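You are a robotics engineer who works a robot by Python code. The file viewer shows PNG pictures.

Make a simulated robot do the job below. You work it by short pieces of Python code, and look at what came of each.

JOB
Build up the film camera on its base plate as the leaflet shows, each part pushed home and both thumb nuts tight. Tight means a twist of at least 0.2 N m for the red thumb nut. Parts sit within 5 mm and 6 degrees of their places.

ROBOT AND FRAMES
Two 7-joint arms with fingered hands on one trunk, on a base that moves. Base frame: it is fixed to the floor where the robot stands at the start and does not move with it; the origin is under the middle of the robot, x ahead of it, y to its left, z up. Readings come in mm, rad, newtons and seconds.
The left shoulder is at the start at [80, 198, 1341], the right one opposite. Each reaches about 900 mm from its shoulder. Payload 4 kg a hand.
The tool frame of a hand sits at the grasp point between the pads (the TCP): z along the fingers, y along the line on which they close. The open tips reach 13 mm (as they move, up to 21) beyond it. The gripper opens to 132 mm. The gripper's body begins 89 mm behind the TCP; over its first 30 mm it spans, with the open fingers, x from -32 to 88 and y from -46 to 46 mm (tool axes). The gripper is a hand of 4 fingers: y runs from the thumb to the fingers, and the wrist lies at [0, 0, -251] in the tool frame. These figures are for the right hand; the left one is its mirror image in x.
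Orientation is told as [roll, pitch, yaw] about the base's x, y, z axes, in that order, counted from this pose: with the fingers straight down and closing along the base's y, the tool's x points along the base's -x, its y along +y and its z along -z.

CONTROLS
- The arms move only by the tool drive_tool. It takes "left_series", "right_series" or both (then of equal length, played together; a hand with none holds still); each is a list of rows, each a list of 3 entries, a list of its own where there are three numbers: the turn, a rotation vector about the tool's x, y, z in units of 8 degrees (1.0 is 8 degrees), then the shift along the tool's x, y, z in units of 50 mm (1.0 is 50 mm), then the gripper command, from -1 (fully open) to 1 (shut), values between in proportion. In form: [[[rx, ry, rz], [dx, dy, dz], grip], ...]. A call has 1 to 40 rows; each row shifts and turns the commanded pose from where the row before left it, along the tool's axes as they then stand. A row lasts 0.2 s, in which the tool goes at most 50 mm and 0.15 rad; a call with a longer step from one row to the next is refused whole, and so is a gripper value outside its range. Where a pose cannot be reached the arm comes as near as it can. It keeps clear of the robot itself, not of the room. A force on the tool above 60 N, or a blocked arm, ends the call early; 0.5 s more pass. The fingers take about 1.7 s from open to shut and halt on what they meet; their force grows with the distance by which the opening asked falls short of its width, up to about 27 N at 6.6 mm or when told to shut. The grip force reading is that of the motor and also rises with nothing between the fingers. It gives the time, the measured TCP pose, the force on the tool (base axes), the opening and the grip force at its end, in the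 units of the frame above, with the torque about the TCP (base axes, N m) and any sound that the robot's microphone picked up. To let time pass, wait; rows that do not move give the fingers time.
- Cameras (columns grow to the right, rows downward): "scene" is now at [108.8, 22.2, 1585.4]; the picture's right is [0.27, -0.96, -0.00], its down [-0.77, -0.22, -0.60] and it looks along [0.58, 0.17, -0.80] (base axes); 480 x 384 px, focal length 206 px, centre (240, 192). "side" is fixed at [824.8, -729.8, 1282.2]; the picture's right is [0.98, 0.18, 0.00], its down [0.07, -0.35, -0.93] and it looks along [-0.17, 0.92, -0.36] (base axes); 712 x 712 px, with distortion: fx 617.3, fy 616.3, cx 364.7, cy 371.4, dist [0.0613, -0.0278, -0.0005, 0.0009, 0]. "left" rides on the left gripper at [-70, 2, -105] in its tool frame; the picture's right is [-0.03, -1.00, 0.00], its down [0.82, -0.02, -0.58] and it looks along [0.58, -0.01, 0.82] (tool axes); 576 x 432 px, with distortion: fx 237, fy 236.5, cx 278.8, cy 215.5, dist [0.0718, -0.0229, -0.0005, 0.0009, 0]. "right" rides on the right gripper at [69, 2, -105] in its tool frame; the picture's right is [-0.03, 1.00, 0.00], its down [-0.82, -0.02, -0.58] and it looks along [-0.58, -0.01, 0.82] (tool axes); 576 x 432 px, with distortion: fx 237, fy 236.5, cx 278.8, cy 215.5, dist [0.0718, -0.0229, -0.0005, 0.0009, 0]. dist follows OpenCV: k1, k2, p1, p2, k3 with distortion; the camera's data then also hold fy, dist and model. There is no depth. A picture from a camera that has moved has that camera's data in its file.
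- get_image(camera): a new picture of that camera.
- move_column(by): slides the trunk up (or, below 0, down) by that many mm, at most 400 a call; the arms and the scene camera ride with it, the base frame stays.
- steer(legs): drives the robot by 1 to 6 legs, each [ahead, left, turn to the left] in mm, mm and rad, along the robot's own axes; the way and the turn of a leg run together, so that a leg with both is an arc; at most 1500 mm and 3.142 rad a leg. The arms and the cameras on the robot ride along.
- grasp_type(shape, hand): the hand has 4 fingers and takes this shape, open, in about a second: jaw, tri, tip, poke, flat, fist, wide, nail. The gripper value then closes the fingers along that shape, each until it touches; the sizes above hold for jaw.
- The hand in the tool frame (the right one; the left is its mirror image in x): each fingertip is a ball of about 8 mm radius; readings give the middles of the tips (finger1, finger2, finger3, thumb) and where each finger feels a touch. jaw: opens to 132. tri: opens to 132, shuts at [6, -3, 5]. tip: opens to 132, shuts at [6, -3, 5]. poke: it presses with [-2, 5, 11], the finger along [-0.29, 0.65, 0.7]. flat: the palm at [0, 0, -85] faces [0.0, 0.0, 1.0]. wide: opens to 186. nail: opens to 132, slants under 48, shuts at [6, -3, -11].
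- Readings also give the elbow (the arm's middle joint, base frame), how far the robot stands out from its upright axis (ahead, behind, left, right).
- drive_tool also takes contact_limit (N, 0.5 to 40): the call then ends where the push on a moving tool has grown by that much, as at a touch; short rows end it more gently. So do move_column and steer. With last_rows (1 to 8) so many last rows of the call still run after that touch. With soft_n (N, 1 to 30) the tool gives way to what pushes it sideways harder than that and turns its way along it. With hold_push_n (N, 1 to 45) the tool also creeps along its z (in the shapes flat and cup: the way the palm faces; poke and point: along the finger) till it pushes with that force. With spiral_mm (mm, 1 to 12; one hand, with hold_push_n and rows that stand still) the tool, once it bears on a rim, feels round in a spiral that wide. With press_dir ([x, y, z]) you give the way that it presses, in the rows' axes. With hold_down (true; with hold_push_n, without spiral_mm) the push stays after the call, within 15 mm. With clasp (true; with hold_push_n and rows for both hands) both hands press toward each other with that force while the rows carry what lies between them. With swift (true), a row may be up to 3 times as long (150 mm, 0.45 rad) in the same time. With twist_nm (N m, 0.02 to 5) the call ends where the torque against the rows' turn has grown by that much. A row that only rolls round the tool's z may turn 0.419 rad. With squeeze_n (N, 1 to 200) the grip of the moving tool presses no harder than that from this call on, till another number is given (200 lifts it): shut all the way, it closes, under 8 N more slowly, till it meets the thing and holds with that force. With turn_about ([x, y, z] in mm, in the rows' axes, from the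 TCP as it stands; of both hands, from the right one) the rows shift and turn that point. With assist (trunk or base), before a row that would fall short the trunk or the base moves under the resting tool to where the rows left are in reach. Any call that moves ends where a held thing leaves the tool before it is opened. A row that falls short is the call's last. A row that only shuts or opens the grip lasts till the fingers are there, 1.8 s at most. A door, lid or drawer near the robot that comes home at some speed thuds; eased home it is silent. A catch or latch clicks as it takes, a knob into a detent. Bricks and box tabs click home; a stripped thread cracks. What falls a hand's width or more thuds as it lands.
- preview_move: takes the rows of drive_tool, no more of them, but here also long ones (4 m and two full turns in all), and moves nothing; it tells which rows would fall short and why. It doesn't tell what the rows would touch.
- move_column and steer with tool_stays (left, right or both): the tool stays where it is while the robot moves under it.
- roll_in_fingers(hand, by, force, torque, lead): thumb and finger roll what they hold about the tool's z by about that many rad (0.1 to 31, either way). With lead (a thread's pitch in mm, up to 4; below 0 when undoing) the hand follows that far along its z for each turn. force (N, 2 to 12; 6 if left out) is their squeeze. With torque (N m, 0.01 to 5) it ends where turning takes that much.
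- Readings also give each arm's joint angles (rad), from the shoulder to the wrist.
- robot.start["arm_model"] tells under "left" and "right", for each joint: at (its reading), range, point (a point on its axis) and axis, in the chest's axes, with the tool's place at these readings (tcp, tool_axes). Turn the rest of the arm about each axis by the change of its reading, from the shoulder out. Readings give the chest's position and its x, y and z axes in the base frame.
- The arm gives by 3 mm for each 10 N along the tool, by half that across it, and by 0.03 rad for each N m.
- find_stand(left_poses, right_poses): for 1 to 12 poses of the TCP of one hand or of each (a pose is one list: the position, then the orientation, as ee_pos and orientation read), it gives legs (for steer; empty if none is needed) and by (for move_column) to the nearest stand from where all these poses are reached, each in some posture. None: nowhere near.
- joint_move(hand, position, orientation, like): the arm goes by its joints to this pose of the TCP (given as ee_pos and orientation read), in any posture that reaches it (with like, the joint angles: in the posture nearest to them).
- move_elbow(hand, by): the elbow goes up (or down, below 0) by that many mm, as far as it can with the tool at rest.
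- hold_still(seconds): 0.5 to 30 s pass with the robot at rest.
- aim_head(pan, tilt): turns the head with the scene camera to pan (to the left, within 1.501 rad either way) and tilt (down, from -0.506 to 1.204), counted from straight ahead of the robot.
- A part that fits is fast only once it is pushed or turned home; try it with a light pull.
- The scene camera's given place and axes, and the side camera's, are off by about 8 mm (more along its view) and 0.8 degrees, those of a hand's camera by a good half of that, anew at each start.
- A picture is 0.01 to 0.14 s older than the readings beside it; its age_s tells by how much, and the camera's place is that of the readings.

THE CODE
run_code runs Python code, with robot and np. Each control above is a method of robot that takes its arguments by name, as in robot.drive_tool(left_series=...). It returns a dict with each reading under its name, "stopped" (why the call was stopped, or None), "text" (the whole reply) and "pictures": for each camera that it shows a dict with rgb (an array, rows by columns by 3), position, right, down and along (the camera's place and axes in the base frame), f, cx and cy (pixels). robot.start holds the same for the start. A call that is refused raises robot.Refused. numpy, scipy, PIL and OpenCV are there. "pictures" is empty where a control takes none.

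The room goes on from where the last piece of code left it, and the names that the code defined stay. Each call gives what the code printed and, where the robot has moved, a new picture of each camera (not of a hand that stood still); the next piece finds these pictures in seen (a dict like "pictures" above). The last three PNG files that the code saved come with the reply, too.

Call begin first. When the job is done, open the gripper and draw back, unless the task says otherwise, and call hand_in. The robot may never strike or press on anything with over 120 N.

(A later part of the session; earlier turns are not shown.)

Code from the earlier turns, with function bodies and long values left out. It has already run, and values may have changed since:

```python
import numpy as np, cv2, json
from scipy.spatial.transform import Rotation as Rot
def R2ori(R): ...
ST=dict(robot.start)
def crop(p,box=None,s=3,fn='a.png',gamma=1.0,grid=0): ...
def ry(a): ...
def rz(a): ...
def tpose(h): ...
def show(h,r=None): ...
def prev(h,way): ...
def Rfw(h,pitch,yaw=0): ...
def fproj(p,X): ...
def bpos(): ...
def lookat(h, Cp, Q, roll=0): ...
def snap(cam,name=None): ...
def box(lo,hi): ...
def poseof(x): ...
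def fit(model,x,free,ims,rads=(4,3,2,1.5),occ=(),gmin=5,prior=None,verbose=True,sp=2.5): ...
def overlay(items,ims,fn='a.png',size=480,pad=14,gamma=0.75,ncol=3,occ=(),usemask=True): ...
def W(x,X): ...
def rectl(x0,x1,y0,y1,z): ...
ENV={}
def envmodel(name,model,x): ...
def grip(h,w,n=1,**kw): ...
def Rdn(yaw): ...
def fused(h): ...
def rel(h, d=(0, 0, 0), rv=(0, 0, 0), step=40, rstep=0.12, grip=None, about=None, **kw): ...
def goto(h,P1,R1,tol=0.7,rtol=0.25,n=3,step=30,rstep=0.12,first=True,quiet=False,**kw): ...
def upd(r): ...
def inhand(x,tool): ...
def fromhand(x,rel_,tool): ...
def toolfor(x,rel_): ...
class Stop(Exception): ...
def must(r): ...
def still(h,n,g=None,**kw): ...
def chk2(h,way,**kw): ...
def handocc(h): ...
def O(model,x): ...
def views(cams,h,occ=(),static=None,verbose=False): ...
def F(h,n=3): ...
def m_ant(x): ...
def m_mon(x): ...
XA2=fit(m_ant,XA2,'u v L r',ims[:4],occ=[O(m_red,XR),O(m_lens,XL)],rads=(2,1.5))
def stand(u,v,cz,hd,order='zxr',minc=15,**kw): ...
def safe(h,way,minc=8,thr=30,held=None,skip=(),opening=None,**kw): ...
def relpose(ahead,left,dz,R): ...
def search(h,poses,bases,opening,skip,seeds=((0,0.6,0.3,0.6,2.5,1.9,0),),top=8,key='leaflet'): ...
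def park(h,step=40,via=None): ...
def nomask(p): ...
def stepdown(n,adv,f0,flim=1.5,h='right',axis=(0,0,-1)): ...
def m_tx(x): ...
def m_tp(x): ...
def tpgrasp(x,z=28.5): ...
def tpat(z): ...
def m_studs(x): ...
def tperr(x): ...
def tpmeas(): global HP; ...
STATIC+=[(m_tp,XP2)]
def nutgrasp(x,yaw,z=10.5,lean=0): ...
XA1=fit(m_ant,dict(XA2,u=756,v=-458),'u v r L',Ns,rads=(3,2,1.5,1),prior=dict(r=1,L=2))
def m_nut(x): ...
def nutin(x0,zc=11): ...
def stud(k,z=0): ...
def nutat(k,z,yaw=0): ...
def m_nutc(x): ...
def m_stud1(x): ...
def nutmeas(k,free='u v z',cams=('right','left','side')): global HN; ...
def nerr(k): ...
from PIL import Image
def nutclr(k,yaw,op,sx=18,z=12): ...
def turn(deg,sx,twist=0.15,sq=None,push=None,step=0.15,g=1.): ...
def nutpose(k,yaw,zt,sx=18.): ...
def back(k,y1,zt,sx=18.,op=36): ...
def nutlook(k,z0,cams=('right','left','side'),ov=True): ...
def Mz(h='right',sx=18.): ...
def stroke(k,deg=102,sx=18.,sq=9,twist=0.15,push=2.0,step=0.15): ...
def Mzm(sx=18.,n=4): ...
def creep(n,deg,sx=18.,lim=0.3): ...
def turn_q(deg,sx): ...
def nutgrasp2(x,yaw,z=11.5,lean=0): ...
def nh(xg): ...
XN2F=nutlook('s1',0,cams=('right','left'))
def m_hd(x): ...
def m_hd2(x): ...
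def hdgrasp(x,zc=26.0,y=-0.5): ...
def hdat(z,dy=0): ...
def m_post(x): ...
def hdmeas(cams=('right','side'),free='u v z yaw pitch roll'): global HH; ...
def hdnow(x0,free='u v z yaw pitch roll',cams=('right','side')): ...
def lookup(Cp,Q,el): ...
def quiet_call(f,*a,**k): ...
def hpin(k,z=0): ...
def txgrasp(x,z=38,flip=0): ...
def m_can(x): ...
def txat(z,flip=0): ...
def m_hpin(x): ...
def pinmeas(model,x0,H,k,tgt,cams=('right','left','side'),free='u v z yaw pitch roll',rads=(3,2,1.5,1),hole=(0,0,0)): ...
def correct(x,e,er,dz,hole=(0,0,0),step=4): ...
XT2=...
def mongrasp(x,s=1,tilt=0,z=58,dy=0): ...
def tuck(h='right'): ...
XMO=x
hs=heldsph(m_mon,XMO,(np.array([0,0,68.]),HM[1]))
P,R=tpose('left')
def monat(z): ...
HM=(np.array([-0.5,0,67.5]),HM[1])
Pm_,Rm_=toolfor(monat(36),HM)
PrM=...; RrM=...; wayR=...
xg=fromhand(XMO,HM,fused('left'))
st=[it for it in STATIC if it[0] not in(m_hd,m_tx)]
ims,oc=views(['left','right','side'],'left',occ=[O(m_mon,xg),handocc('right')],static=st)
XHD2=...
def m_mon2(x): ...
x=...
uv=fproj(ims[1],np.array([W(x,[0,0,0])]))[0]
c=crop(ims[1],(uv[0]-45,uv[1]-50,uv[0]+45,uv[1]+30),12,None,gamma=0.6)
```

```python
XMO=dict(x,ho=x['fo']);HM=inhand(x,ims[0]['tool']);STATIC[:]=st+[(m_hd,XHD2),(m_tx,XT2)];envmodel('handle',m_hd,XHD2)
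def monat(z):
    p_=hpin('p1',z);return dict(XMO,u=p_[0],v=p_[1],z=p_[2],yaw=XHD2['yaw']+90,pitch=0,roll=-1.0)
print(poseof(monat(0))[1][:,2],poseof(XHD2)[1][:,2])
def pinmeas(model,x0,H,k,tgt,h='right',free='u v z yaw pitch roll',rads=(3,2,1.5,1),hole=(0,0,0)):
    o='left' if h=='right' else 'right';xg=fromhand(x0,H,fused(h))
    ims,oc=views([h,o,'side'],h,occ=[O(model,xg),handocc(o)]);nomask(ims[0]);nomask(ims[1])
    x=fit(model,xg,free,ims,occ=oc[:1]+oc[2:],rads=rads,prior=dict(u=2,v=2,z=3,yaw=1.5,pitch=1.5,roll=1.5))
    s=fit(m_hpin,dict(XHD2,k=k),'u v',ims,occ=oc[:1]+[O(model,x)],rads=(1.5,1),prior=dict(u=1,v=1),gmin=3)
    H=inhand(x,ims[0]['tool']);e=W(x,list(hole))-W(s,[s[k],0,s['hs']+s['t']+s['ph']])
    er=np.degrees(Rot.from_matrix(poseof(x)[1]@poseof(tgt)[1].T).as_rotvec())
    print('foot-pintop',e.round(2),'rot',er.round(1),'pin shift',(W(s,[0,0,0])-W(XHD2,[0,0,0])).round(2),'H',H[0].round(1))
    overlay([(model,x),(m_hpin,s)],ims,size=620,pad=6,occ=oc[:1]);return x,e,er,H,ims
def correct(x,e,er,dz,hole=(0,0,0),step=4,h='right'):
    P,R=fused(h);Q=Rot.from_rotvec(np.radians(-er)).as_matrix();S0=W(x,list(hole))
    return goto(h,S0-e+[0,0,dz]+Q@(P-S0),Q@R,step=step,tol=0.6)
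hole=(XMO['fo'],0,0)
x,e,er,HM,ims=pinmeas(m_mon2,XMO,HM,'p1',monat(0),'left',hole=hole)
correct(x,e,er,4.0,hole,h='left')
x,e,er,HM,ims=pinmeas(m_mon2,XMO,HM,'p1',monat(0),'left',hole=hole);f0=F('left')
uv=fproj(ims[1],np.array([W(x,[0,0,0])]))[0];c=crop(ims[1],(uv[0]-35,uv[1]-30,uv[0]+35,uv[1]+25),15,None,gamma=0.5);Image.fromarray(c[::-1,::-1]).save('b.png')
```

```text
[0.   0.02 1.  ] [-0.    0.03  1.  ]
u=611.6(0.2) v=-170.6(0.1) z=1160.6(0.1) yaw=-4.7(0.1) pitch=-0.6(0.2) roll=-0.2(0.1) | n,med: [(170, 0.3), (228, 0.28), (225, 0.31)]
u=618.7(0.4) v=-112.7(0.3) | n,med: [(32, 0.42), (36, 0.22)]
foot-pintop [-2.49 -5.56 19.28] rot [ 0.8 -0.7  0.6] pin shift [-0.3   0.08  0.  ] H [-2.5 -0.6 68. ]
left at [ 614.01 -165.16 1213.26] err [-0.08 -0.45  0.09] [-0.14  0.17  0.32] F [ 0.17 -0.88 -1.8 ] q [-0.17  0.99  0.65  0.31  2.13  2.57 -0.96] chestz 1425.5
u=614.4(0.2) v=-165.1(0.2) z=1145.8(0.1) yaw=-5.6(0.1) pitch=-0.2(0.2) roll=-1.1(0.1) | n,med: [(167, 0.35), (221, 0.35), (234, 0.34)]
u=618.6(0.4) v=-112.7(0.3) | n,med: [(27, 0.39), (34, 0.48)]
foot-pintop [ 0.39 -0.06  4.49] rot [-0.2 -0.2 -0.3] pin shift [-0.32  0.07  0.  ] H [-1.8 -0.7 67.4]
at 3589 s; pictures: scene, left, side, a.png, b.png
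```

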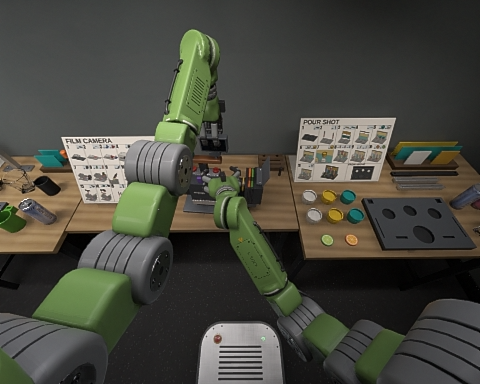

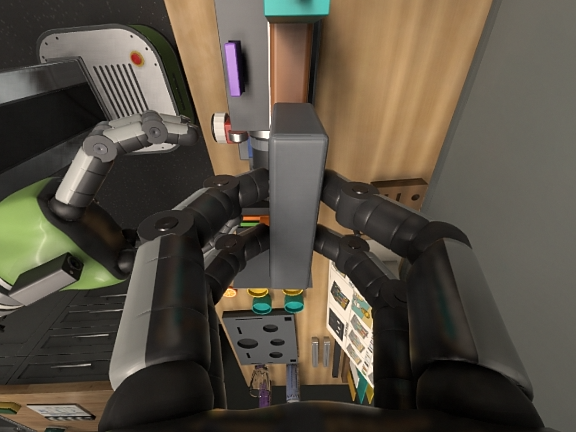

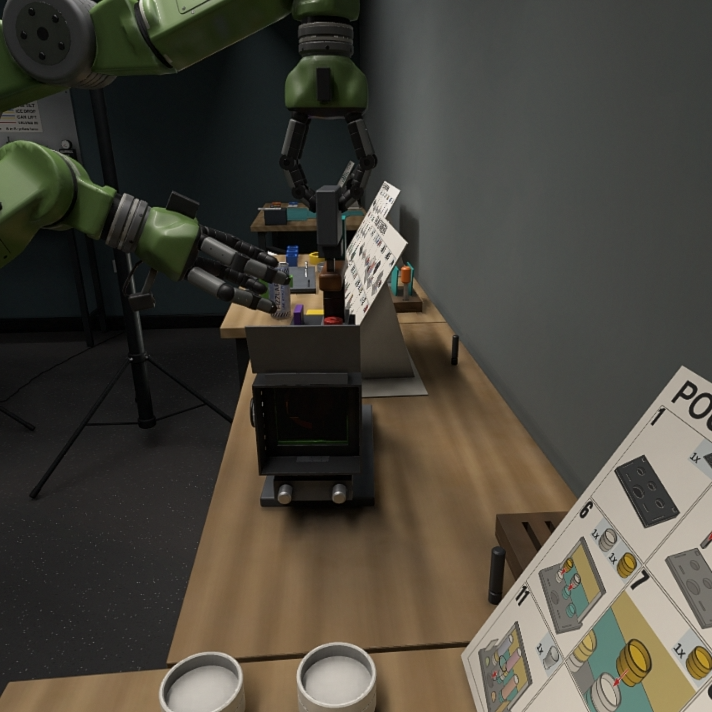

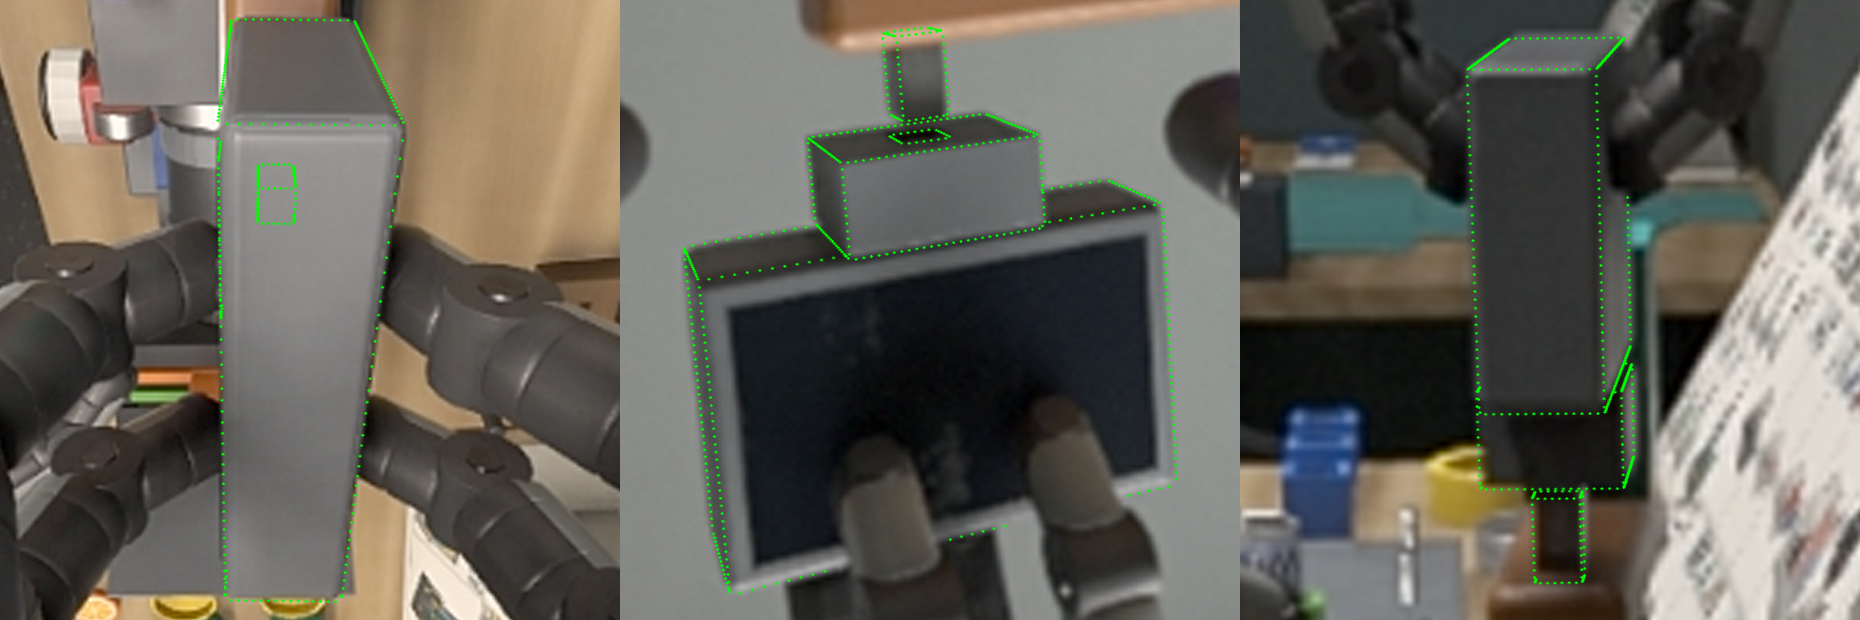

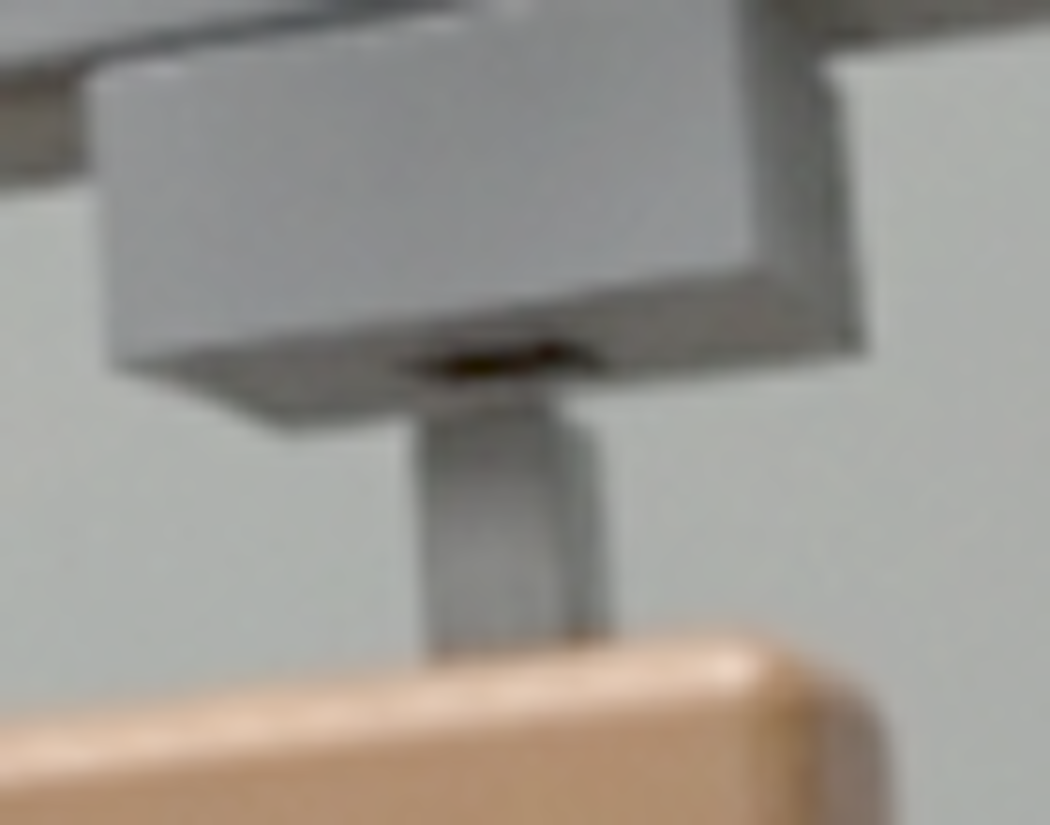

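```python
ST.pop('heard',None)
ok=stepdown(16,1.5,f0,flim=2.5,h='left')
print(W(fromhand(XMO,HM,fused('left')),hole)-hpin('p1'),ST.get('heard'))
pl=snap('right');uv=fproj(pl,np.array([hpin('p1',10)]))[0];c=crop(pl,(uv[0]-45,uv[1]-30,uv[0]+45,uv[1]+40),12,None,gamma=0.5);Image.fromarray(c[::-1,::-1]).save('b.png')
```

```text
adv -0.3 F [-0.26 -0.21 -0.12] 
  adv 3.0 F [-0.26  0.33 -0.04] 
  adv 3.0 F [ 0.13 -0.06 -0.17] 
  adv 4.8 F [ 0.01 -0.55  0.95] 
  adv 6.0 F [ 0.13 -0.02 -0.5 ] 
  adv 8.4 F [-0.12 -0.08 -0.24] 
  adv 8.5 F [-0.22  0.28 -0.54] 
  adv 11.3 F [-0.08 -0.05 -0.14] 
  adv 12.0 F [ 0.15  0.45 -0.64] 
  adv 14.0 F [ 0.15 -0.17  0.05] 
  adv 15.3 F [ 0.06  0.13 -0.15] 
  adv 14.8 F [0.05 0.5  0.13] 
  adv 17.6 F [ 0.13 -0.4  -0.19] 
  adv 18.4 F [0.01 0.19 0.  ] 
  adv 20.5 F [ 0.18 -1.03  1.97] 
  adv 21.1 F [ 0.03 -1.33  3.13] 
[-0.42 -1.45 -0.07] None
at 3611 s; pictures: scene, left, side, b.png
```

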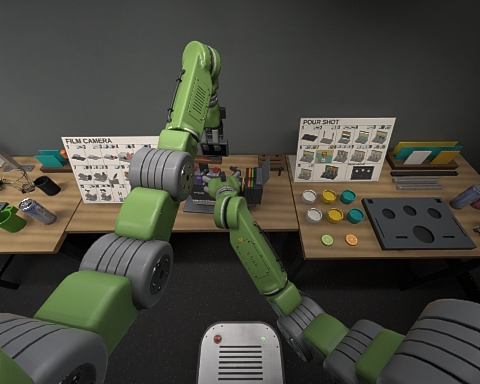

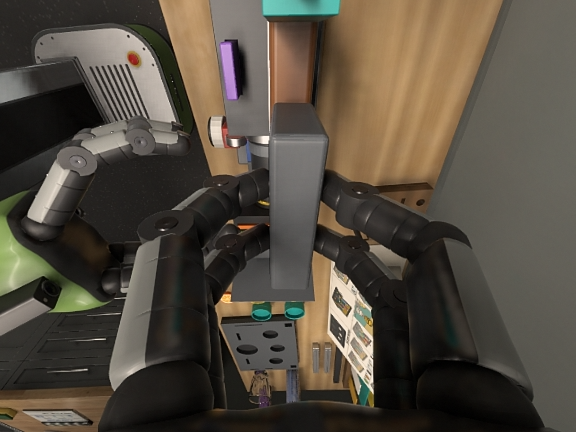

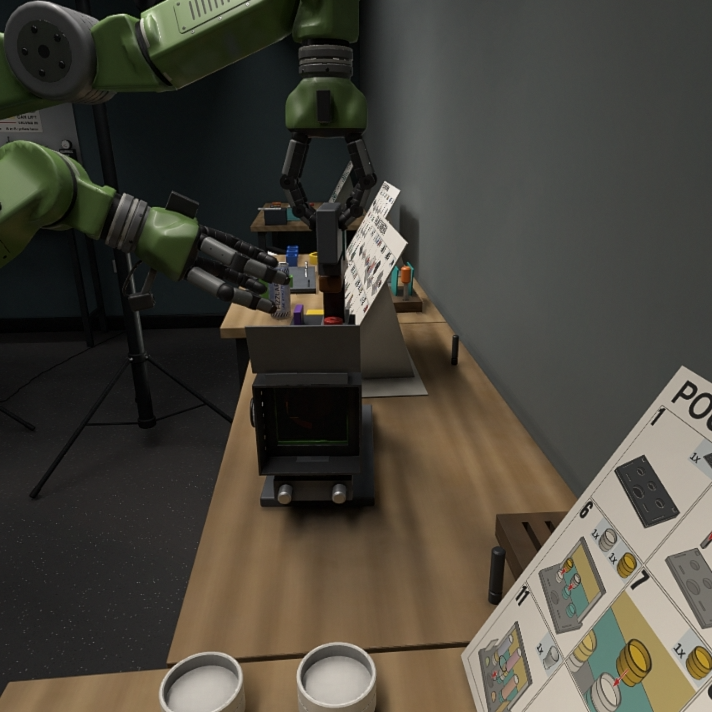

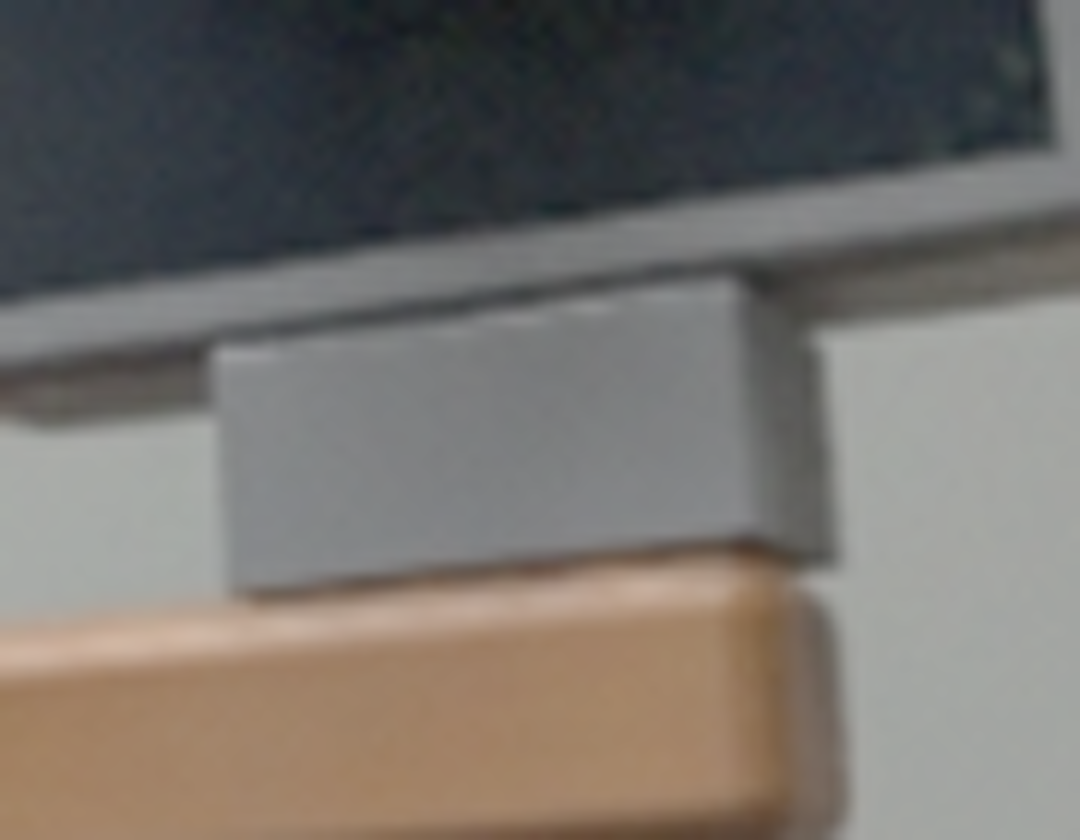

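```python
for i in range(8):
    f=F('left')-f0;print(f.round(1),tpose('left')[0].round(1))
    if f[2]>9.3: break
    rel('left',[np.clip(f[0]*0.2,-.5,.5),np.clip(f[1]*0.3,-1,1),-1.3],step=2,quiet=True)
print(ST.get('heard'))
for i in range(5):
    f=F('left')-f0
    if f[2]<3: break
    rel('left',[0,0,min(2.0,f[2]*0.3)],step=2,quiet=True)
print(f);grip('left',42,4);print(ST.get('heard'))
must(rel('left',[0,0,36],step=8));still('left',2,quiet=True)
ims,oc=views(['left','right','side'],'left',occ=[O(m_mon2,monat(0)),handocc('right')],static=st)
XHD2=fit(m_hd,XHD2,'u v yaw pitch roll',ims[1:],occ=oc+[O(m_tx,XT2),O(m_nutc,XN2F)],rads=(3,2,1.5,1),prior=dict(u=.7,v=.7,yaw=1,pitch=1.5,roll=1.5))
XM2=fit(m_mon2,dict(monat(0),roll=XHD2['pitch']),'u v z yaw pitch roll',ims,occ=oc[:1]+oc[2:]+[O(m_hd,XHD2)],rads=(3,2,1.5,1),prior=dict(u=2,v=2,z=2,yaw=2,pitch=1.5,roll=1.5));print(W(XM2,hole)-hpin('p1'))
overlay([(m_mon2,XM2),(m_hd,XHD2)],ims,size=620,occ=oc[:1])
```

```text
[-0.1 -1.   3.2] [ 613.5 -166.8 1191.6]
[ 0.2 -1.3  4.7] [ 614.5 -166.9 1192.5]
[ 0.2 -1.8  5.9] [ 612.4 -166.8 1191.5]
[-0.2 -1.9  8.1] [ 612.3 -166.8 1191.3]
[ 0.  -1.5  9.6] [ 612.8 -167.7 1192.7]
None
[ 0.24 -0.57  2.69]
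left T-pos [ 612.61 -166.2  1191.  ] ori [ 0.23  1.32 84.  ] F [ 0.52 -0.36 -0.1 ] M [ 0.02  0.   -0.01] open 41.7 gf 0.1 q [-0.17  0.95  0.63  0.37  2.15  2.54 -0.93] 
None
left T-pos [ 613.54 -167.3  1228.5 ] ori [ 0.23  1.32 84.  ] F [ 0.49 -0.45 -0.5 ] M [-0.03  0.04 -0.01] open 41.7 gf 0.1 q [-0.17  1.03  0.66  0.28  2.11  2.6  -0.98] 
u=618.8(0.3) v=-111.9(0.2) yaw=-95.8(0.3) pitch=0.4(0.1) roll=-0.4(0.4) | n,med: [(181, 0.31), (190, 0.43)]
u=614.1(0.2) v=-166.7(0.2) z=1124.2(0.1) yaw=-5.8(0.1) pitch=-0.4(0.2) roll=0.6(0.2) | n,med: [(171, 0.37), (216, 0.36), (250, 0.33)]
[-0.23  0.87  1.47]
at 3624 s; pictures: scene, left, side, a.png
```

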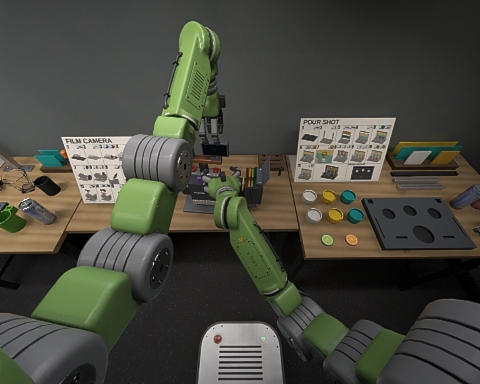

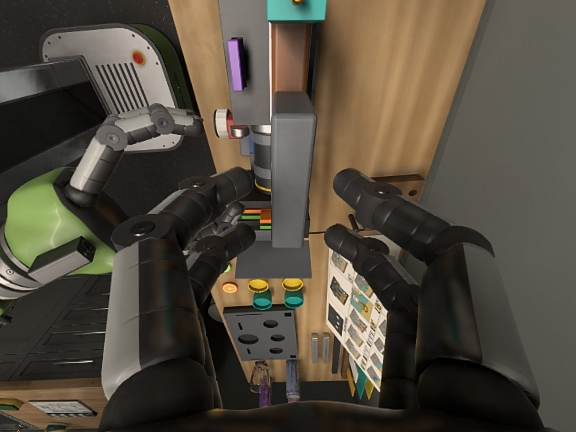

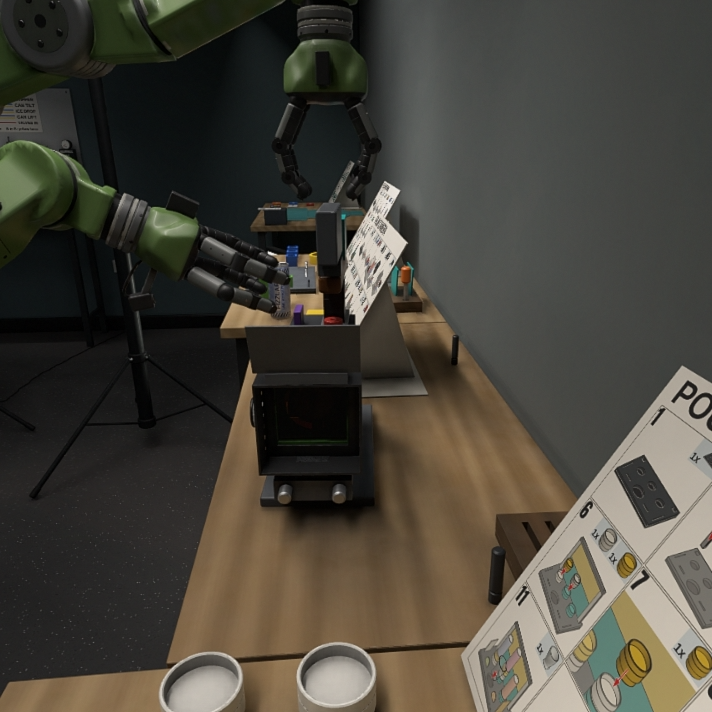

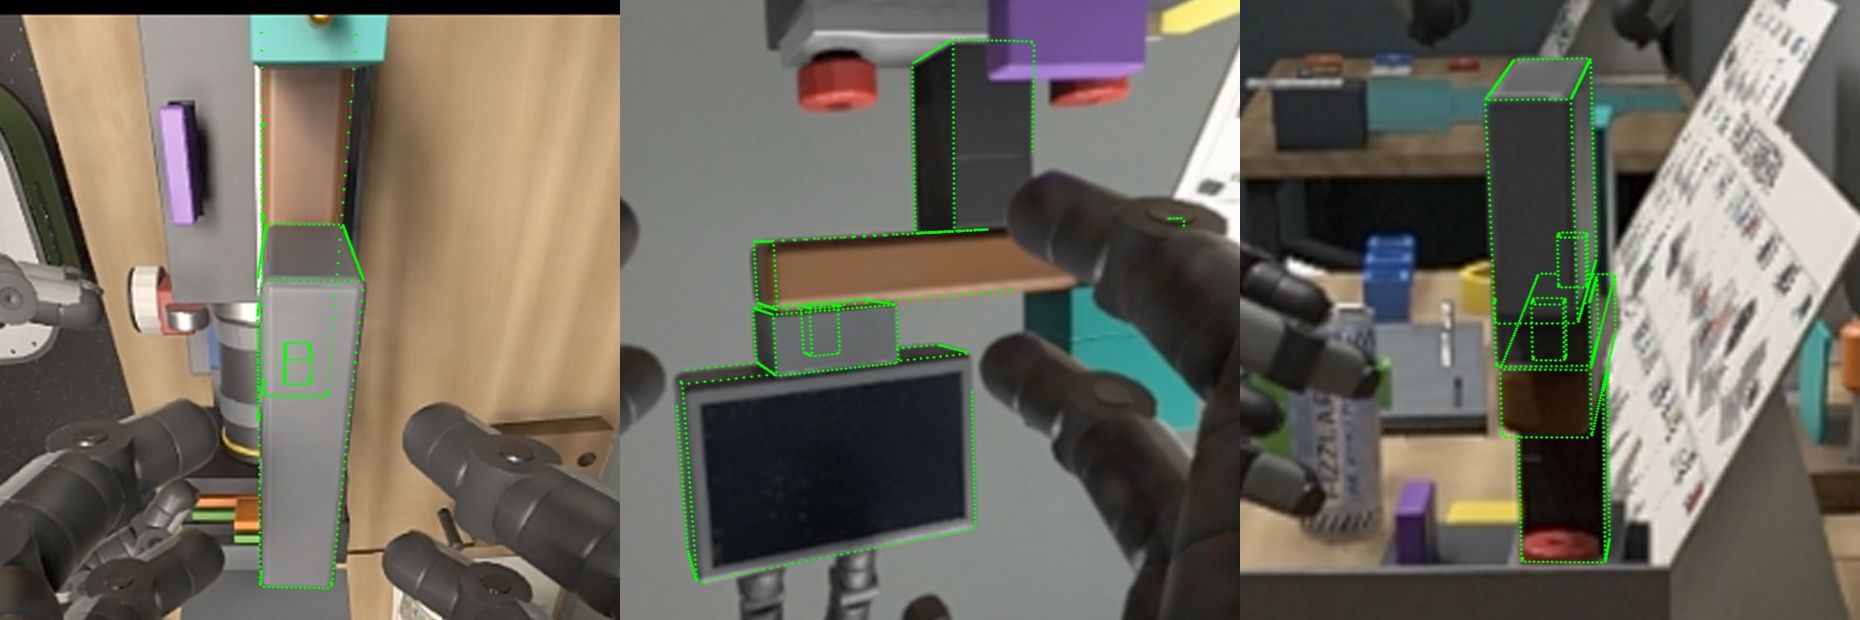

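```python
XT2=dict(XT2,v=XT2['v']-1.5,pitch=0,roll=0,z=1124.4);envmodel('tx',m_tx,XT2);envmodel('mon',m_mon2,XM2);envmodel('handle',m_hd,XHD2)
STATIC[:]=st+[(m_hd,XHD2),(m_mon2,XM2)]
safe('right',[(PrM+[-40,-30,0],RrM),([420,-400,1150],Rfw('right',45,15))],step=30,quiet=True);park('right')
P,R=tpose('left');safe('left',[(P+[0,0,14],R),([530,-150,1240],R),([470,-60,1180],Rdn(140))],step=25);park('left')
def antgrasp(x,yaw,sx,z=48,lean=0):
    R=rz(yaw)@Rdn(0);Q=Rot.from_rotvec(np.radians(-lean)*np.array([0,1,0])).as_matrix();R=Q@R
    return W(x,[0,0,z])-R@[sx,0,5],R
for h,yaw,sx,bs,seed in (('left',180,18,[(u,v,1430,hd) for u in(170,190,205) for v in(-60,0,80,155) for hd in (0,)],(0,0.7,0.2,0.5,2.5,1.8,1.0)),('right',0,-18,[(u,v,1430,hd) for u in(190,205) for v in(100,155) for hd in (0,15,28)],(0,0.7,0.2,0.5,2.5,1.8,1.0))):
    for lean in (0,4):
        P,R=antgrasp(XA2,yaw,sx,50,lean);print(h,lean,P,R[:,2])
        o=search(h,[(P+[0,0,60],R),(P,R)],bs,30,('table','ant2'),seeds=(seed,),top=4)
```

```text
check right IKfail [] near {} q_end [-0.02 -0.38  0.6   2.24  2.61  2.08  0.71]
check right IKfail [] near {} q_end [ 0.45 -0.52  1.03  2.06  2.22  2.57  0.42]
check left IKfail [2] near {'mon': (23, 1, 'finger')} q_end [-0.01  0.04  1.65  0.38  1.85  2.85 -0.4 ]
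Traceback (most recent call last):
  File "code402", line 4, in <module>
    P,R=tpose('left');safe('left',[(P+[0,0,14],R),([530,-150,1240],R),([470,-60,1180],Rdn(140))],step=25);park('left')
                      ~~~~^^^^^^^^^^^^^^^^^^^^^^^^^^^^^^^^^^^^^^^^^^^^^^^^^^^^^^^^^^^^^^^^^^^^^^^^^^^^^^^
  File "code85", line 36, in safe
    if f or min([v[0] for v in w.values()]+[99])<minc: raise Stop('check')
                                                       ^^^^^^^^^^^^^^^^^^^
Stop: check
at 3628 s; pictures: scene, right, side
```

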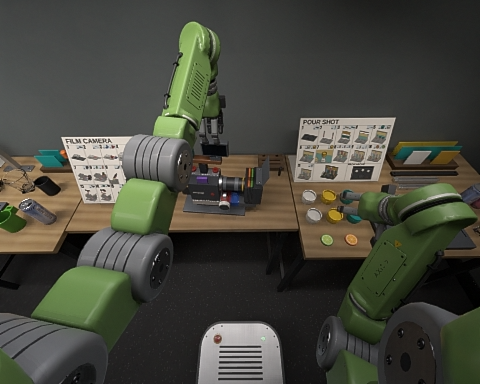

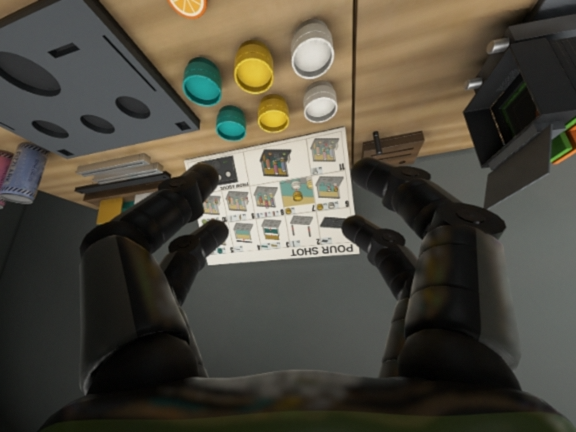

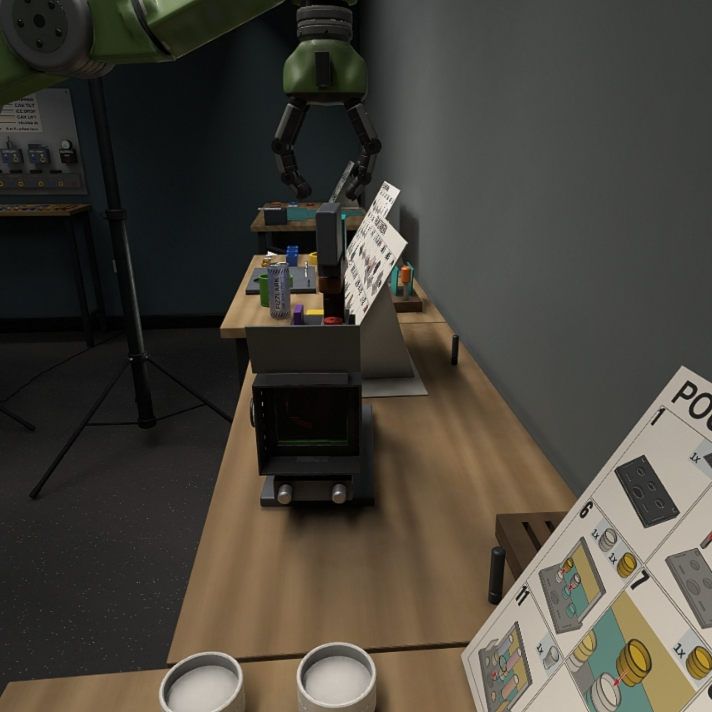

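```python
P,R=tpose('left');way=[(P+[0,0,14],R),([545,-150,1238],R),([480,-80,1190],Rfw('left',20,-35))]
r=prev('left',way);safe('left',way,step=25);park('left')
def antgrasp(x,yaw,sx,z=48,lean=0):
    R=ry(-lean)@Rdn(yaw);return W(x,[0,0,z])-R@[sx,0,5],R
for h,yaw,sx,bs,seed in (('left',180,18,[(u,v,1430,hd) for u in(170,190,205) for v in(-60,0,80,155) for hd in (0,)],(0,0.7,0.2,0.5,2.5,1.8,1.0)),('right',0,-18,[(u,v,1430,hd) for u in(190,205) for v in(100,155) for hd in (0,15,28)],(0,0.7,0.2,0.5,2.5,1.8,1.0))):
    for lean in (0,4):
        P,R=antgrasp(XA2,yaw,sx,50,lean);print(h,lean,P,R[:,2])
        o=search(h,[(P+[0,0,60],R),(P,R)],bs,30,('table','ant2'),seeds=(seed,),top=4)
```

```text
every row is in reach
left fingertips at the last pose, as now bent (base frame): [[460.0, 33.0, 1180.0], [492.0, 22.0, 1192.0], [511.0, 77.0, 1192.0], [479.0, 88.0, 1179.0]]
check left IKfail [] near {'mon': (22, 1, 'finger')} q_end [ 0.06 -0.14  1.37  1.12  2.1   2.85 -0.24]
left T-pos [ 478.48  -78.32 1190.2 ] ori [  0.52  19.94 145.24] F [-1.28  0.26 -0.4 ] M [-0.01 -0.01 -0.01] open 41.7 gf 0.0 q [ 0.07 -0.17  1.45  1.05  2.17  2.77 -0.17] 
check left IKfail [] near {} q_end [ 0.44 -0.54  1.05  2.05  2.23  2.54  0.45]
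left 0 [844.65 201.11 914.5 ] [ 0.  0. -1.]
(190, 0, 1430, 0) {'wall': 11, 'leaflet': 13} 0.24 [0.01 0.68 0.37 0.57 2.49 1.98 0.91] [0.01 0.81 0.13 0.48 2.62 1.72 1.04]
(190, -60, 1430, 0) {'wall': 11, 'leaflet': 13} 0.23 [0.11 0.71 0.35 0.55 2.5  1.96 0.82] [0.11 0.85 0.1  0.45 2.63 1.69 0.95]
(205, 155, 1430, 0) {'wall': 11, 'leaflet': 13} 0.23 [-0.26  0.73  0.32  0.57  2.5   1.96  1.19] [-0.26  0.88  0.07  0.46  2.63  1.68  1.33]
(190, 80, 1430, 0) {'wall': 11, 'leaflet': 13} 0.23 [-0.13  0.72  0.32  0.56  2.5   1.96  1.06] [-0.13  0.87  0.07  0.45  2.63  1.68  1.19]
left 4 [844.34 201.11 913.23] [ 0.07  0.   -1.  ]
(190, 155, 1430, 0) {'wall': 21, 'leaflet': 9} 0.22 [-0.26  0.71  0.31  0.59  2.52  1.88  1.23] [-0.26  0.85  0.08  0.48  2.65  1.61  1.36]
(205, 155, 1430, 0) {'wall': 21, 'leaflet': 7} 0.26 [-0.27  0.61  0.39  0.67  2.49  1.95  1.21] [-0.27  0.7   0.2   0.58  2.6   1.7   1.33]
(170, 0, 1430, 0) {'wall': 21, 'leaflet': 9} 0.2 [0.01 0.71 0.33 0.58 2.54 1.87 0.97] [0.01 0.85 0.09 0.47 2.67 1.6  1.09]
(170, 80, 1430, 0) {'wall': 21, 'leaflet': 9} 0.19 [-0.13  0.75  0.28  0.57  2.55  1.85  1.12] [-0.13  0.92  0.03  0.43  2.67  1.56  1.25]
right 0 [844.65 201.11 914.5 ] [ 0.  0. -1.]
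(205, 100, 1430, 15) {'wall': 11, 'leaflet': 13} 0.23 [-0.23  0.72  0.3   0.59  2.49  1.98  1.41] [-0.23  0.87  0.06  0.48  2.63  1.69  1.54]
(190, 155, 1430, 15) {'wall': 11, 'leaflet': 11} 0.27 [-0.13  0.65  0.37  0.63  2.47  2.02  1.29] [-0.13  0.76  0.16  0.55  2.6   1.76  1.41]
(205, 155, 1430, 15) {'wall': 11, 'leaflet': 5} 0.3 [-0.14  0.55  0.44  0.69  2.44  2.08  1.26] [-0.14  0.64  0.25  0.63  2.56  1.84  1.39]
(190, 100, 1430, 28) {'wall': 11, 'leaflet': 2} 0.32 [0.04 0.5  0.48 0.73 2.41 2.12 1.29] [0.04 0.57 0.3  0.68 2.54 1.88 1.42]
right 4 [844.34 201.11 913.23] [ 0.07  0.   -1.  ]
(190, 100, 1430, 15) {'wall': 21, 'leaflet': 9} 0.24 [-0.23  0.71  0.3   0.62  2.5   1.9   1.45] [-0.23  0.85  0.07  0.5   2.62  1.62  1.58]
(205, 100, 1430, 15) {'wall': 21, 'leaflet': 6} 0.28 [-0.24  0.61  0.37  0.68  2.47  1.96  1.43] [-0.24  0.71  0.18  0.59  2.59  1.71  1.55]
(190, 155, 1430, 15) {'wall': 21, 'leaflet': 3} 0.29 [-0.14  0.55  0.43  0.72  2.45  2.    1.31] [-0.14  0.63  0.25  0.65  2.57  1.76  1.43]
(205, 155, 1430, 15) {'wall': 21, 'leaflet': -2} 0.32 [-0.15  0.46  0.49  0.78  2.43  2.05  1.29] [-0.15  0.53  0.32  0.72  2.54  1.82  1.41]
at 3634 s; pictures: scene, left, side
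```

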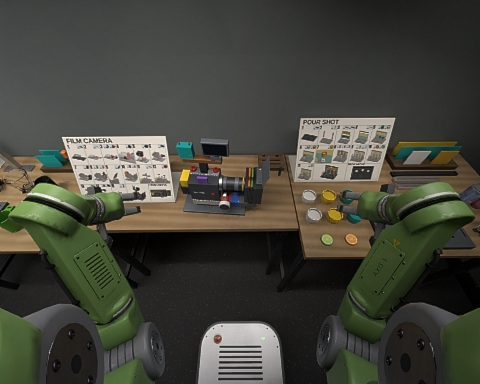

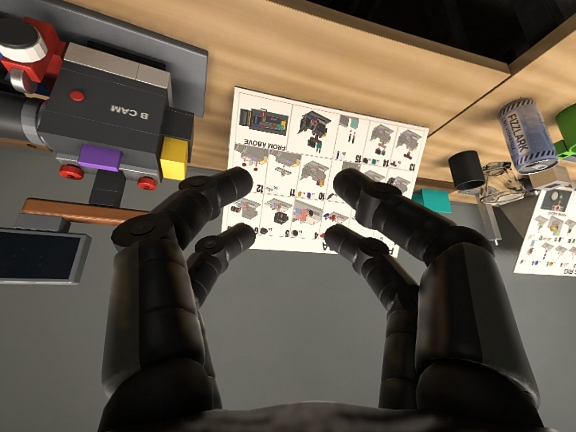

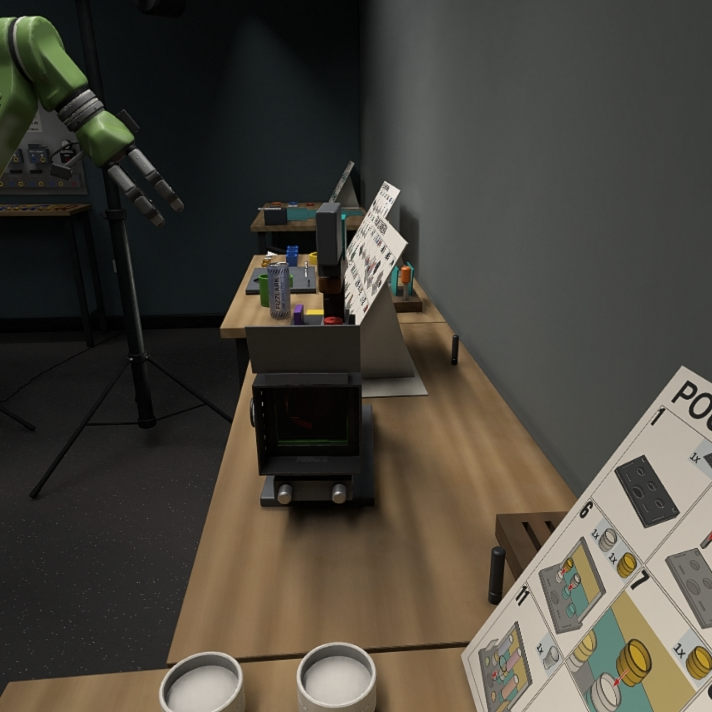

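```python
for yaw in (0,30,60,90):
    P,R=antgrasp(XA1,yaw,18,46);print(yaw,P)
    o=search('right',[(P+[0,0,100],R),(P,R)],[(u,v,cz,0) for u in(110,136) for v in(-334,-260,-200) for cz in (1400,1425)],30,('table','ant1'),seeds=((0,0.7,0.2,0.5,2.5,1.8,1.0-np.radians(yaw)),),key='leafletR',top=3)
print(ENV['leafletR'],ENV['legR'],ENV['tableR'],ENV['holder'],sep='\n')
```

```text
0 [ 774.52 -457.27  910.5 ]
(136, -334, 1400, 0) {'leafletR': 8, 'holder': 11} 0.34 [-0.13  0.57  0.59  0.64  2.32  2.27  0.88] [-0.13  0.66  0.28  0.63  2.52  1.91  1.09]
(136, -260, 1400, 0) {'leafletR': 8, 'holder': 11} 0.35 [-0.    0.54  0.63  0.64  2.31  2.28  0.74] [-0.    0.62  0.32  0.65  2.51  1.93  0.94]
(136, -200, 1400, 0) {'leafletR': 8, 'holder': 11} 0.34 [0.11 0.56 0.62 0.62 2.32 2.27 0.65] [0.11 0.64 0.31 0.62 2.52 1.92 0.85]
30 [ 772.11 -448.27  910.5 ]
(136, -334, 1400, 0) {'leafletR': 18, 'holder': 11} 0.34 [-0.15  0.57  0.6   0.65  2.32  2.28  0.37] [-0.15  0.65  0.29  0.64  2.52  1.92  0.57]
(136, -260, 1400, 0) {'leafletR': 18, 'holder': 11} 0.35 [-0.02  0.53  0.64  0.65  2.3   2.29  0.23] [-0.02  0.6   0.33  0.66  2.51  1.94  0.43]
(136, -200, 1400, 0) {'leafletR': 18, 'holder': 11, 'flag': 39} 0.35 [0.09 0.54 0.64 0.64 2.31 2.28 0.13] [0.09 0.61 0.33 0.64 2.52 1.93 0.33]
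60 [ 765.52 -441.69  910.5 ]
(110, -260, 1400, 0) {'leafletR': 35, 'holder': 11} 0.3 [-0.03  0.65  0.54  0.59  2.36  2.21 -0.23] [-0.03  0.75  0.21  0.56  2.56  1.85 -0.03]
(136, -334, 1400, 0) {'leafletR': 35, 'holder': 11} 0.35 [-0.16  0.53  0.62  0.67  2.3   2.3  -0.16] [-0.16  0.61  0.32  0.67  2.51  1.95  0.05]
(136, -260, 1400, 0) {'leafletR': 35, 'holder': 11} 0.37 [-0.03  0.49  0.67  0.68  2.29  2.32 -0.3 ] [-0.03  0.56  0.36  0.69  2.49  1.97 -0.09]
90 [ 756.52 -439.27  910.5 ]
(110, -334, 1400, 0) {'leafletR': 21, 'holder': 11} 0.31 [-0.16  0.64  0.53  0.61  2.35  2.23 -0.63] [-0.16  0.74  0.21  0.58  2.55  1.86 -0.43]
(110, -260, 1400, 0) {'leafletR': 21, 'holder': 11} 0.33 [-0.03  0.59  0.58  0.62  2.33  2.25 -0.78] [-0.03  0.68  0.27  0.61  2.53  1.89 -0.58]
(110, -200, 1400, 0) {'leafletR': 21, 'holder': 11, 'flag': 39} 0.32 [ 0.07  0.6   0.59  0.6   2.34  2.24 -0.88] [ 0.07  0.69  0.27  0.59  2.54  1.89 -0.68]
[(array([703. ,   0. , 859.5]), array([[ 0.86,  0.  ,  0.51],
       [ 0.  ,  1.  ,  0.  ],
       [-0.51,  0.  ,  0.86]]), array([   0., -930.,    0.]), array([   5., -526.,  305.]))]
[(array([0., 0., 0.]), array([[1., 0., 0.],
       [0., 1., 0.],
       [0., 0., 1.]]), array([ 470., -500.,    0.]), array([ 908., -430.,  830.]))]
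[(array([0., 0., 0.]), array([[1., 0., 0.],
       [0., 1., 0.],
       [0., 0., 1.]]), array([  340., -1500.,   820.]), array([ 908. , -509. ,  859.5]))]
[(array([ 837.88, -419.54,  859.5 ]), array([[ 1.  ,  0.01,  0.  ],
       [-0.01,  1.  ,  0.  ],
       [ 0.  ,  0.  ,  1.  ]]), array([-52.15, -64.81,   0.  ]), array([52.15, 64.81, 26.9 ]))]
at 3634 s; pictures: none, as the robot has not moved
```

```python
Pg,Rg=antgrasp(XA1,55,18,46);b,h0=bpos()
grip('right',32,2,quiet=True)
way=[(b+[520,-270,1165],Rfw('right',15,20)),(b+[610,-190,1150],Rg)]
r=prev('right',way);safe('right',way,step=30)
stand(130,-260,1428,0,'x');show('right')
safe('right',[(Pg+[-5,0,140],Rg)],step=25,quiet=True);r=upd(robot.move_column(by=-25,tool_stays='right'));still('right',2,quiet=True);snap('right','A10')
safe('right',[(Pg+[0,0,55],Rg)],step=20);still('right',2,quiet=True);snap('right','A11');ps=snap('side')
x=fit(m_ant,XA1,'u v',['A10','A11',ps],rads=(4,3,2,1.5));overlay([(m_ant,x)],['A10','A11',ps],size=600,gamma=0.5)
```

```text
every row is in reach
right fingertips at the last pose, as now bent (base frame): [[620.0, -284.0, 1142.0], [632.0, -250.0, 1142.0], [675.0, -265.0, 1142.0], [664.0, -299.0, 1142.0]]
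check right IKfail [] near {} q_end [-0.02  0.44  1.14  0.42  2.04  2.64 -0.47]
right T-pos [ 549.12 -441.13 1145.4 ] ori [ 0.34  0.23 55.18] F [-0.7  0.1  0.2] M [-0.03 -0.01  0.  ] open 31.4 gf 0.0 q [-0.02  0.41  1.19  0.36  2.11  2.57 -0.42] 
base check {}
stand (array([ 120.71, -259.18,    0.  ]), np.float64(-0.34377467707849424)) 1432.9
right T-pos [ 736.57 -453.34 1147.  ] ori [ 0.34  0.11 54.95] F [-0.38  0.84  0.3 ] M [-0.01 -0.03  0.01] open 31.4 gf 0.0 q [-0.02  0.4   1.19  0.36  2.1   2.57 -0.42] 
check right IKfail [] near {} q_end [-0.03  0.48  0.8   0.52  2.33  2.25 -0.17]
check right IKfail [] near {'leafletR': (29, 0, 'finger')} q_end [-0.03  0.54  0.58  0.56  2.44  2.07 -0.07]
right T-pos [ 768.38 -443.91  966.1 ] ori [ 0.11  0.17 54.89] F [ 0.56 -0.58  0.4 ] M [ 0.01 -0.   -0.04] open 31.4 gf 0.0 q [-0.03  0.55  0.57  0.56  2.44  2.08 -0.07] 
u=756.6(0.2) v=-457.5(0.2) | n,med: [(68, 0.32), (68, 0.51), (67, 0.64)]
at 3646 s; pictures: scene, right, left, side, a.png
```

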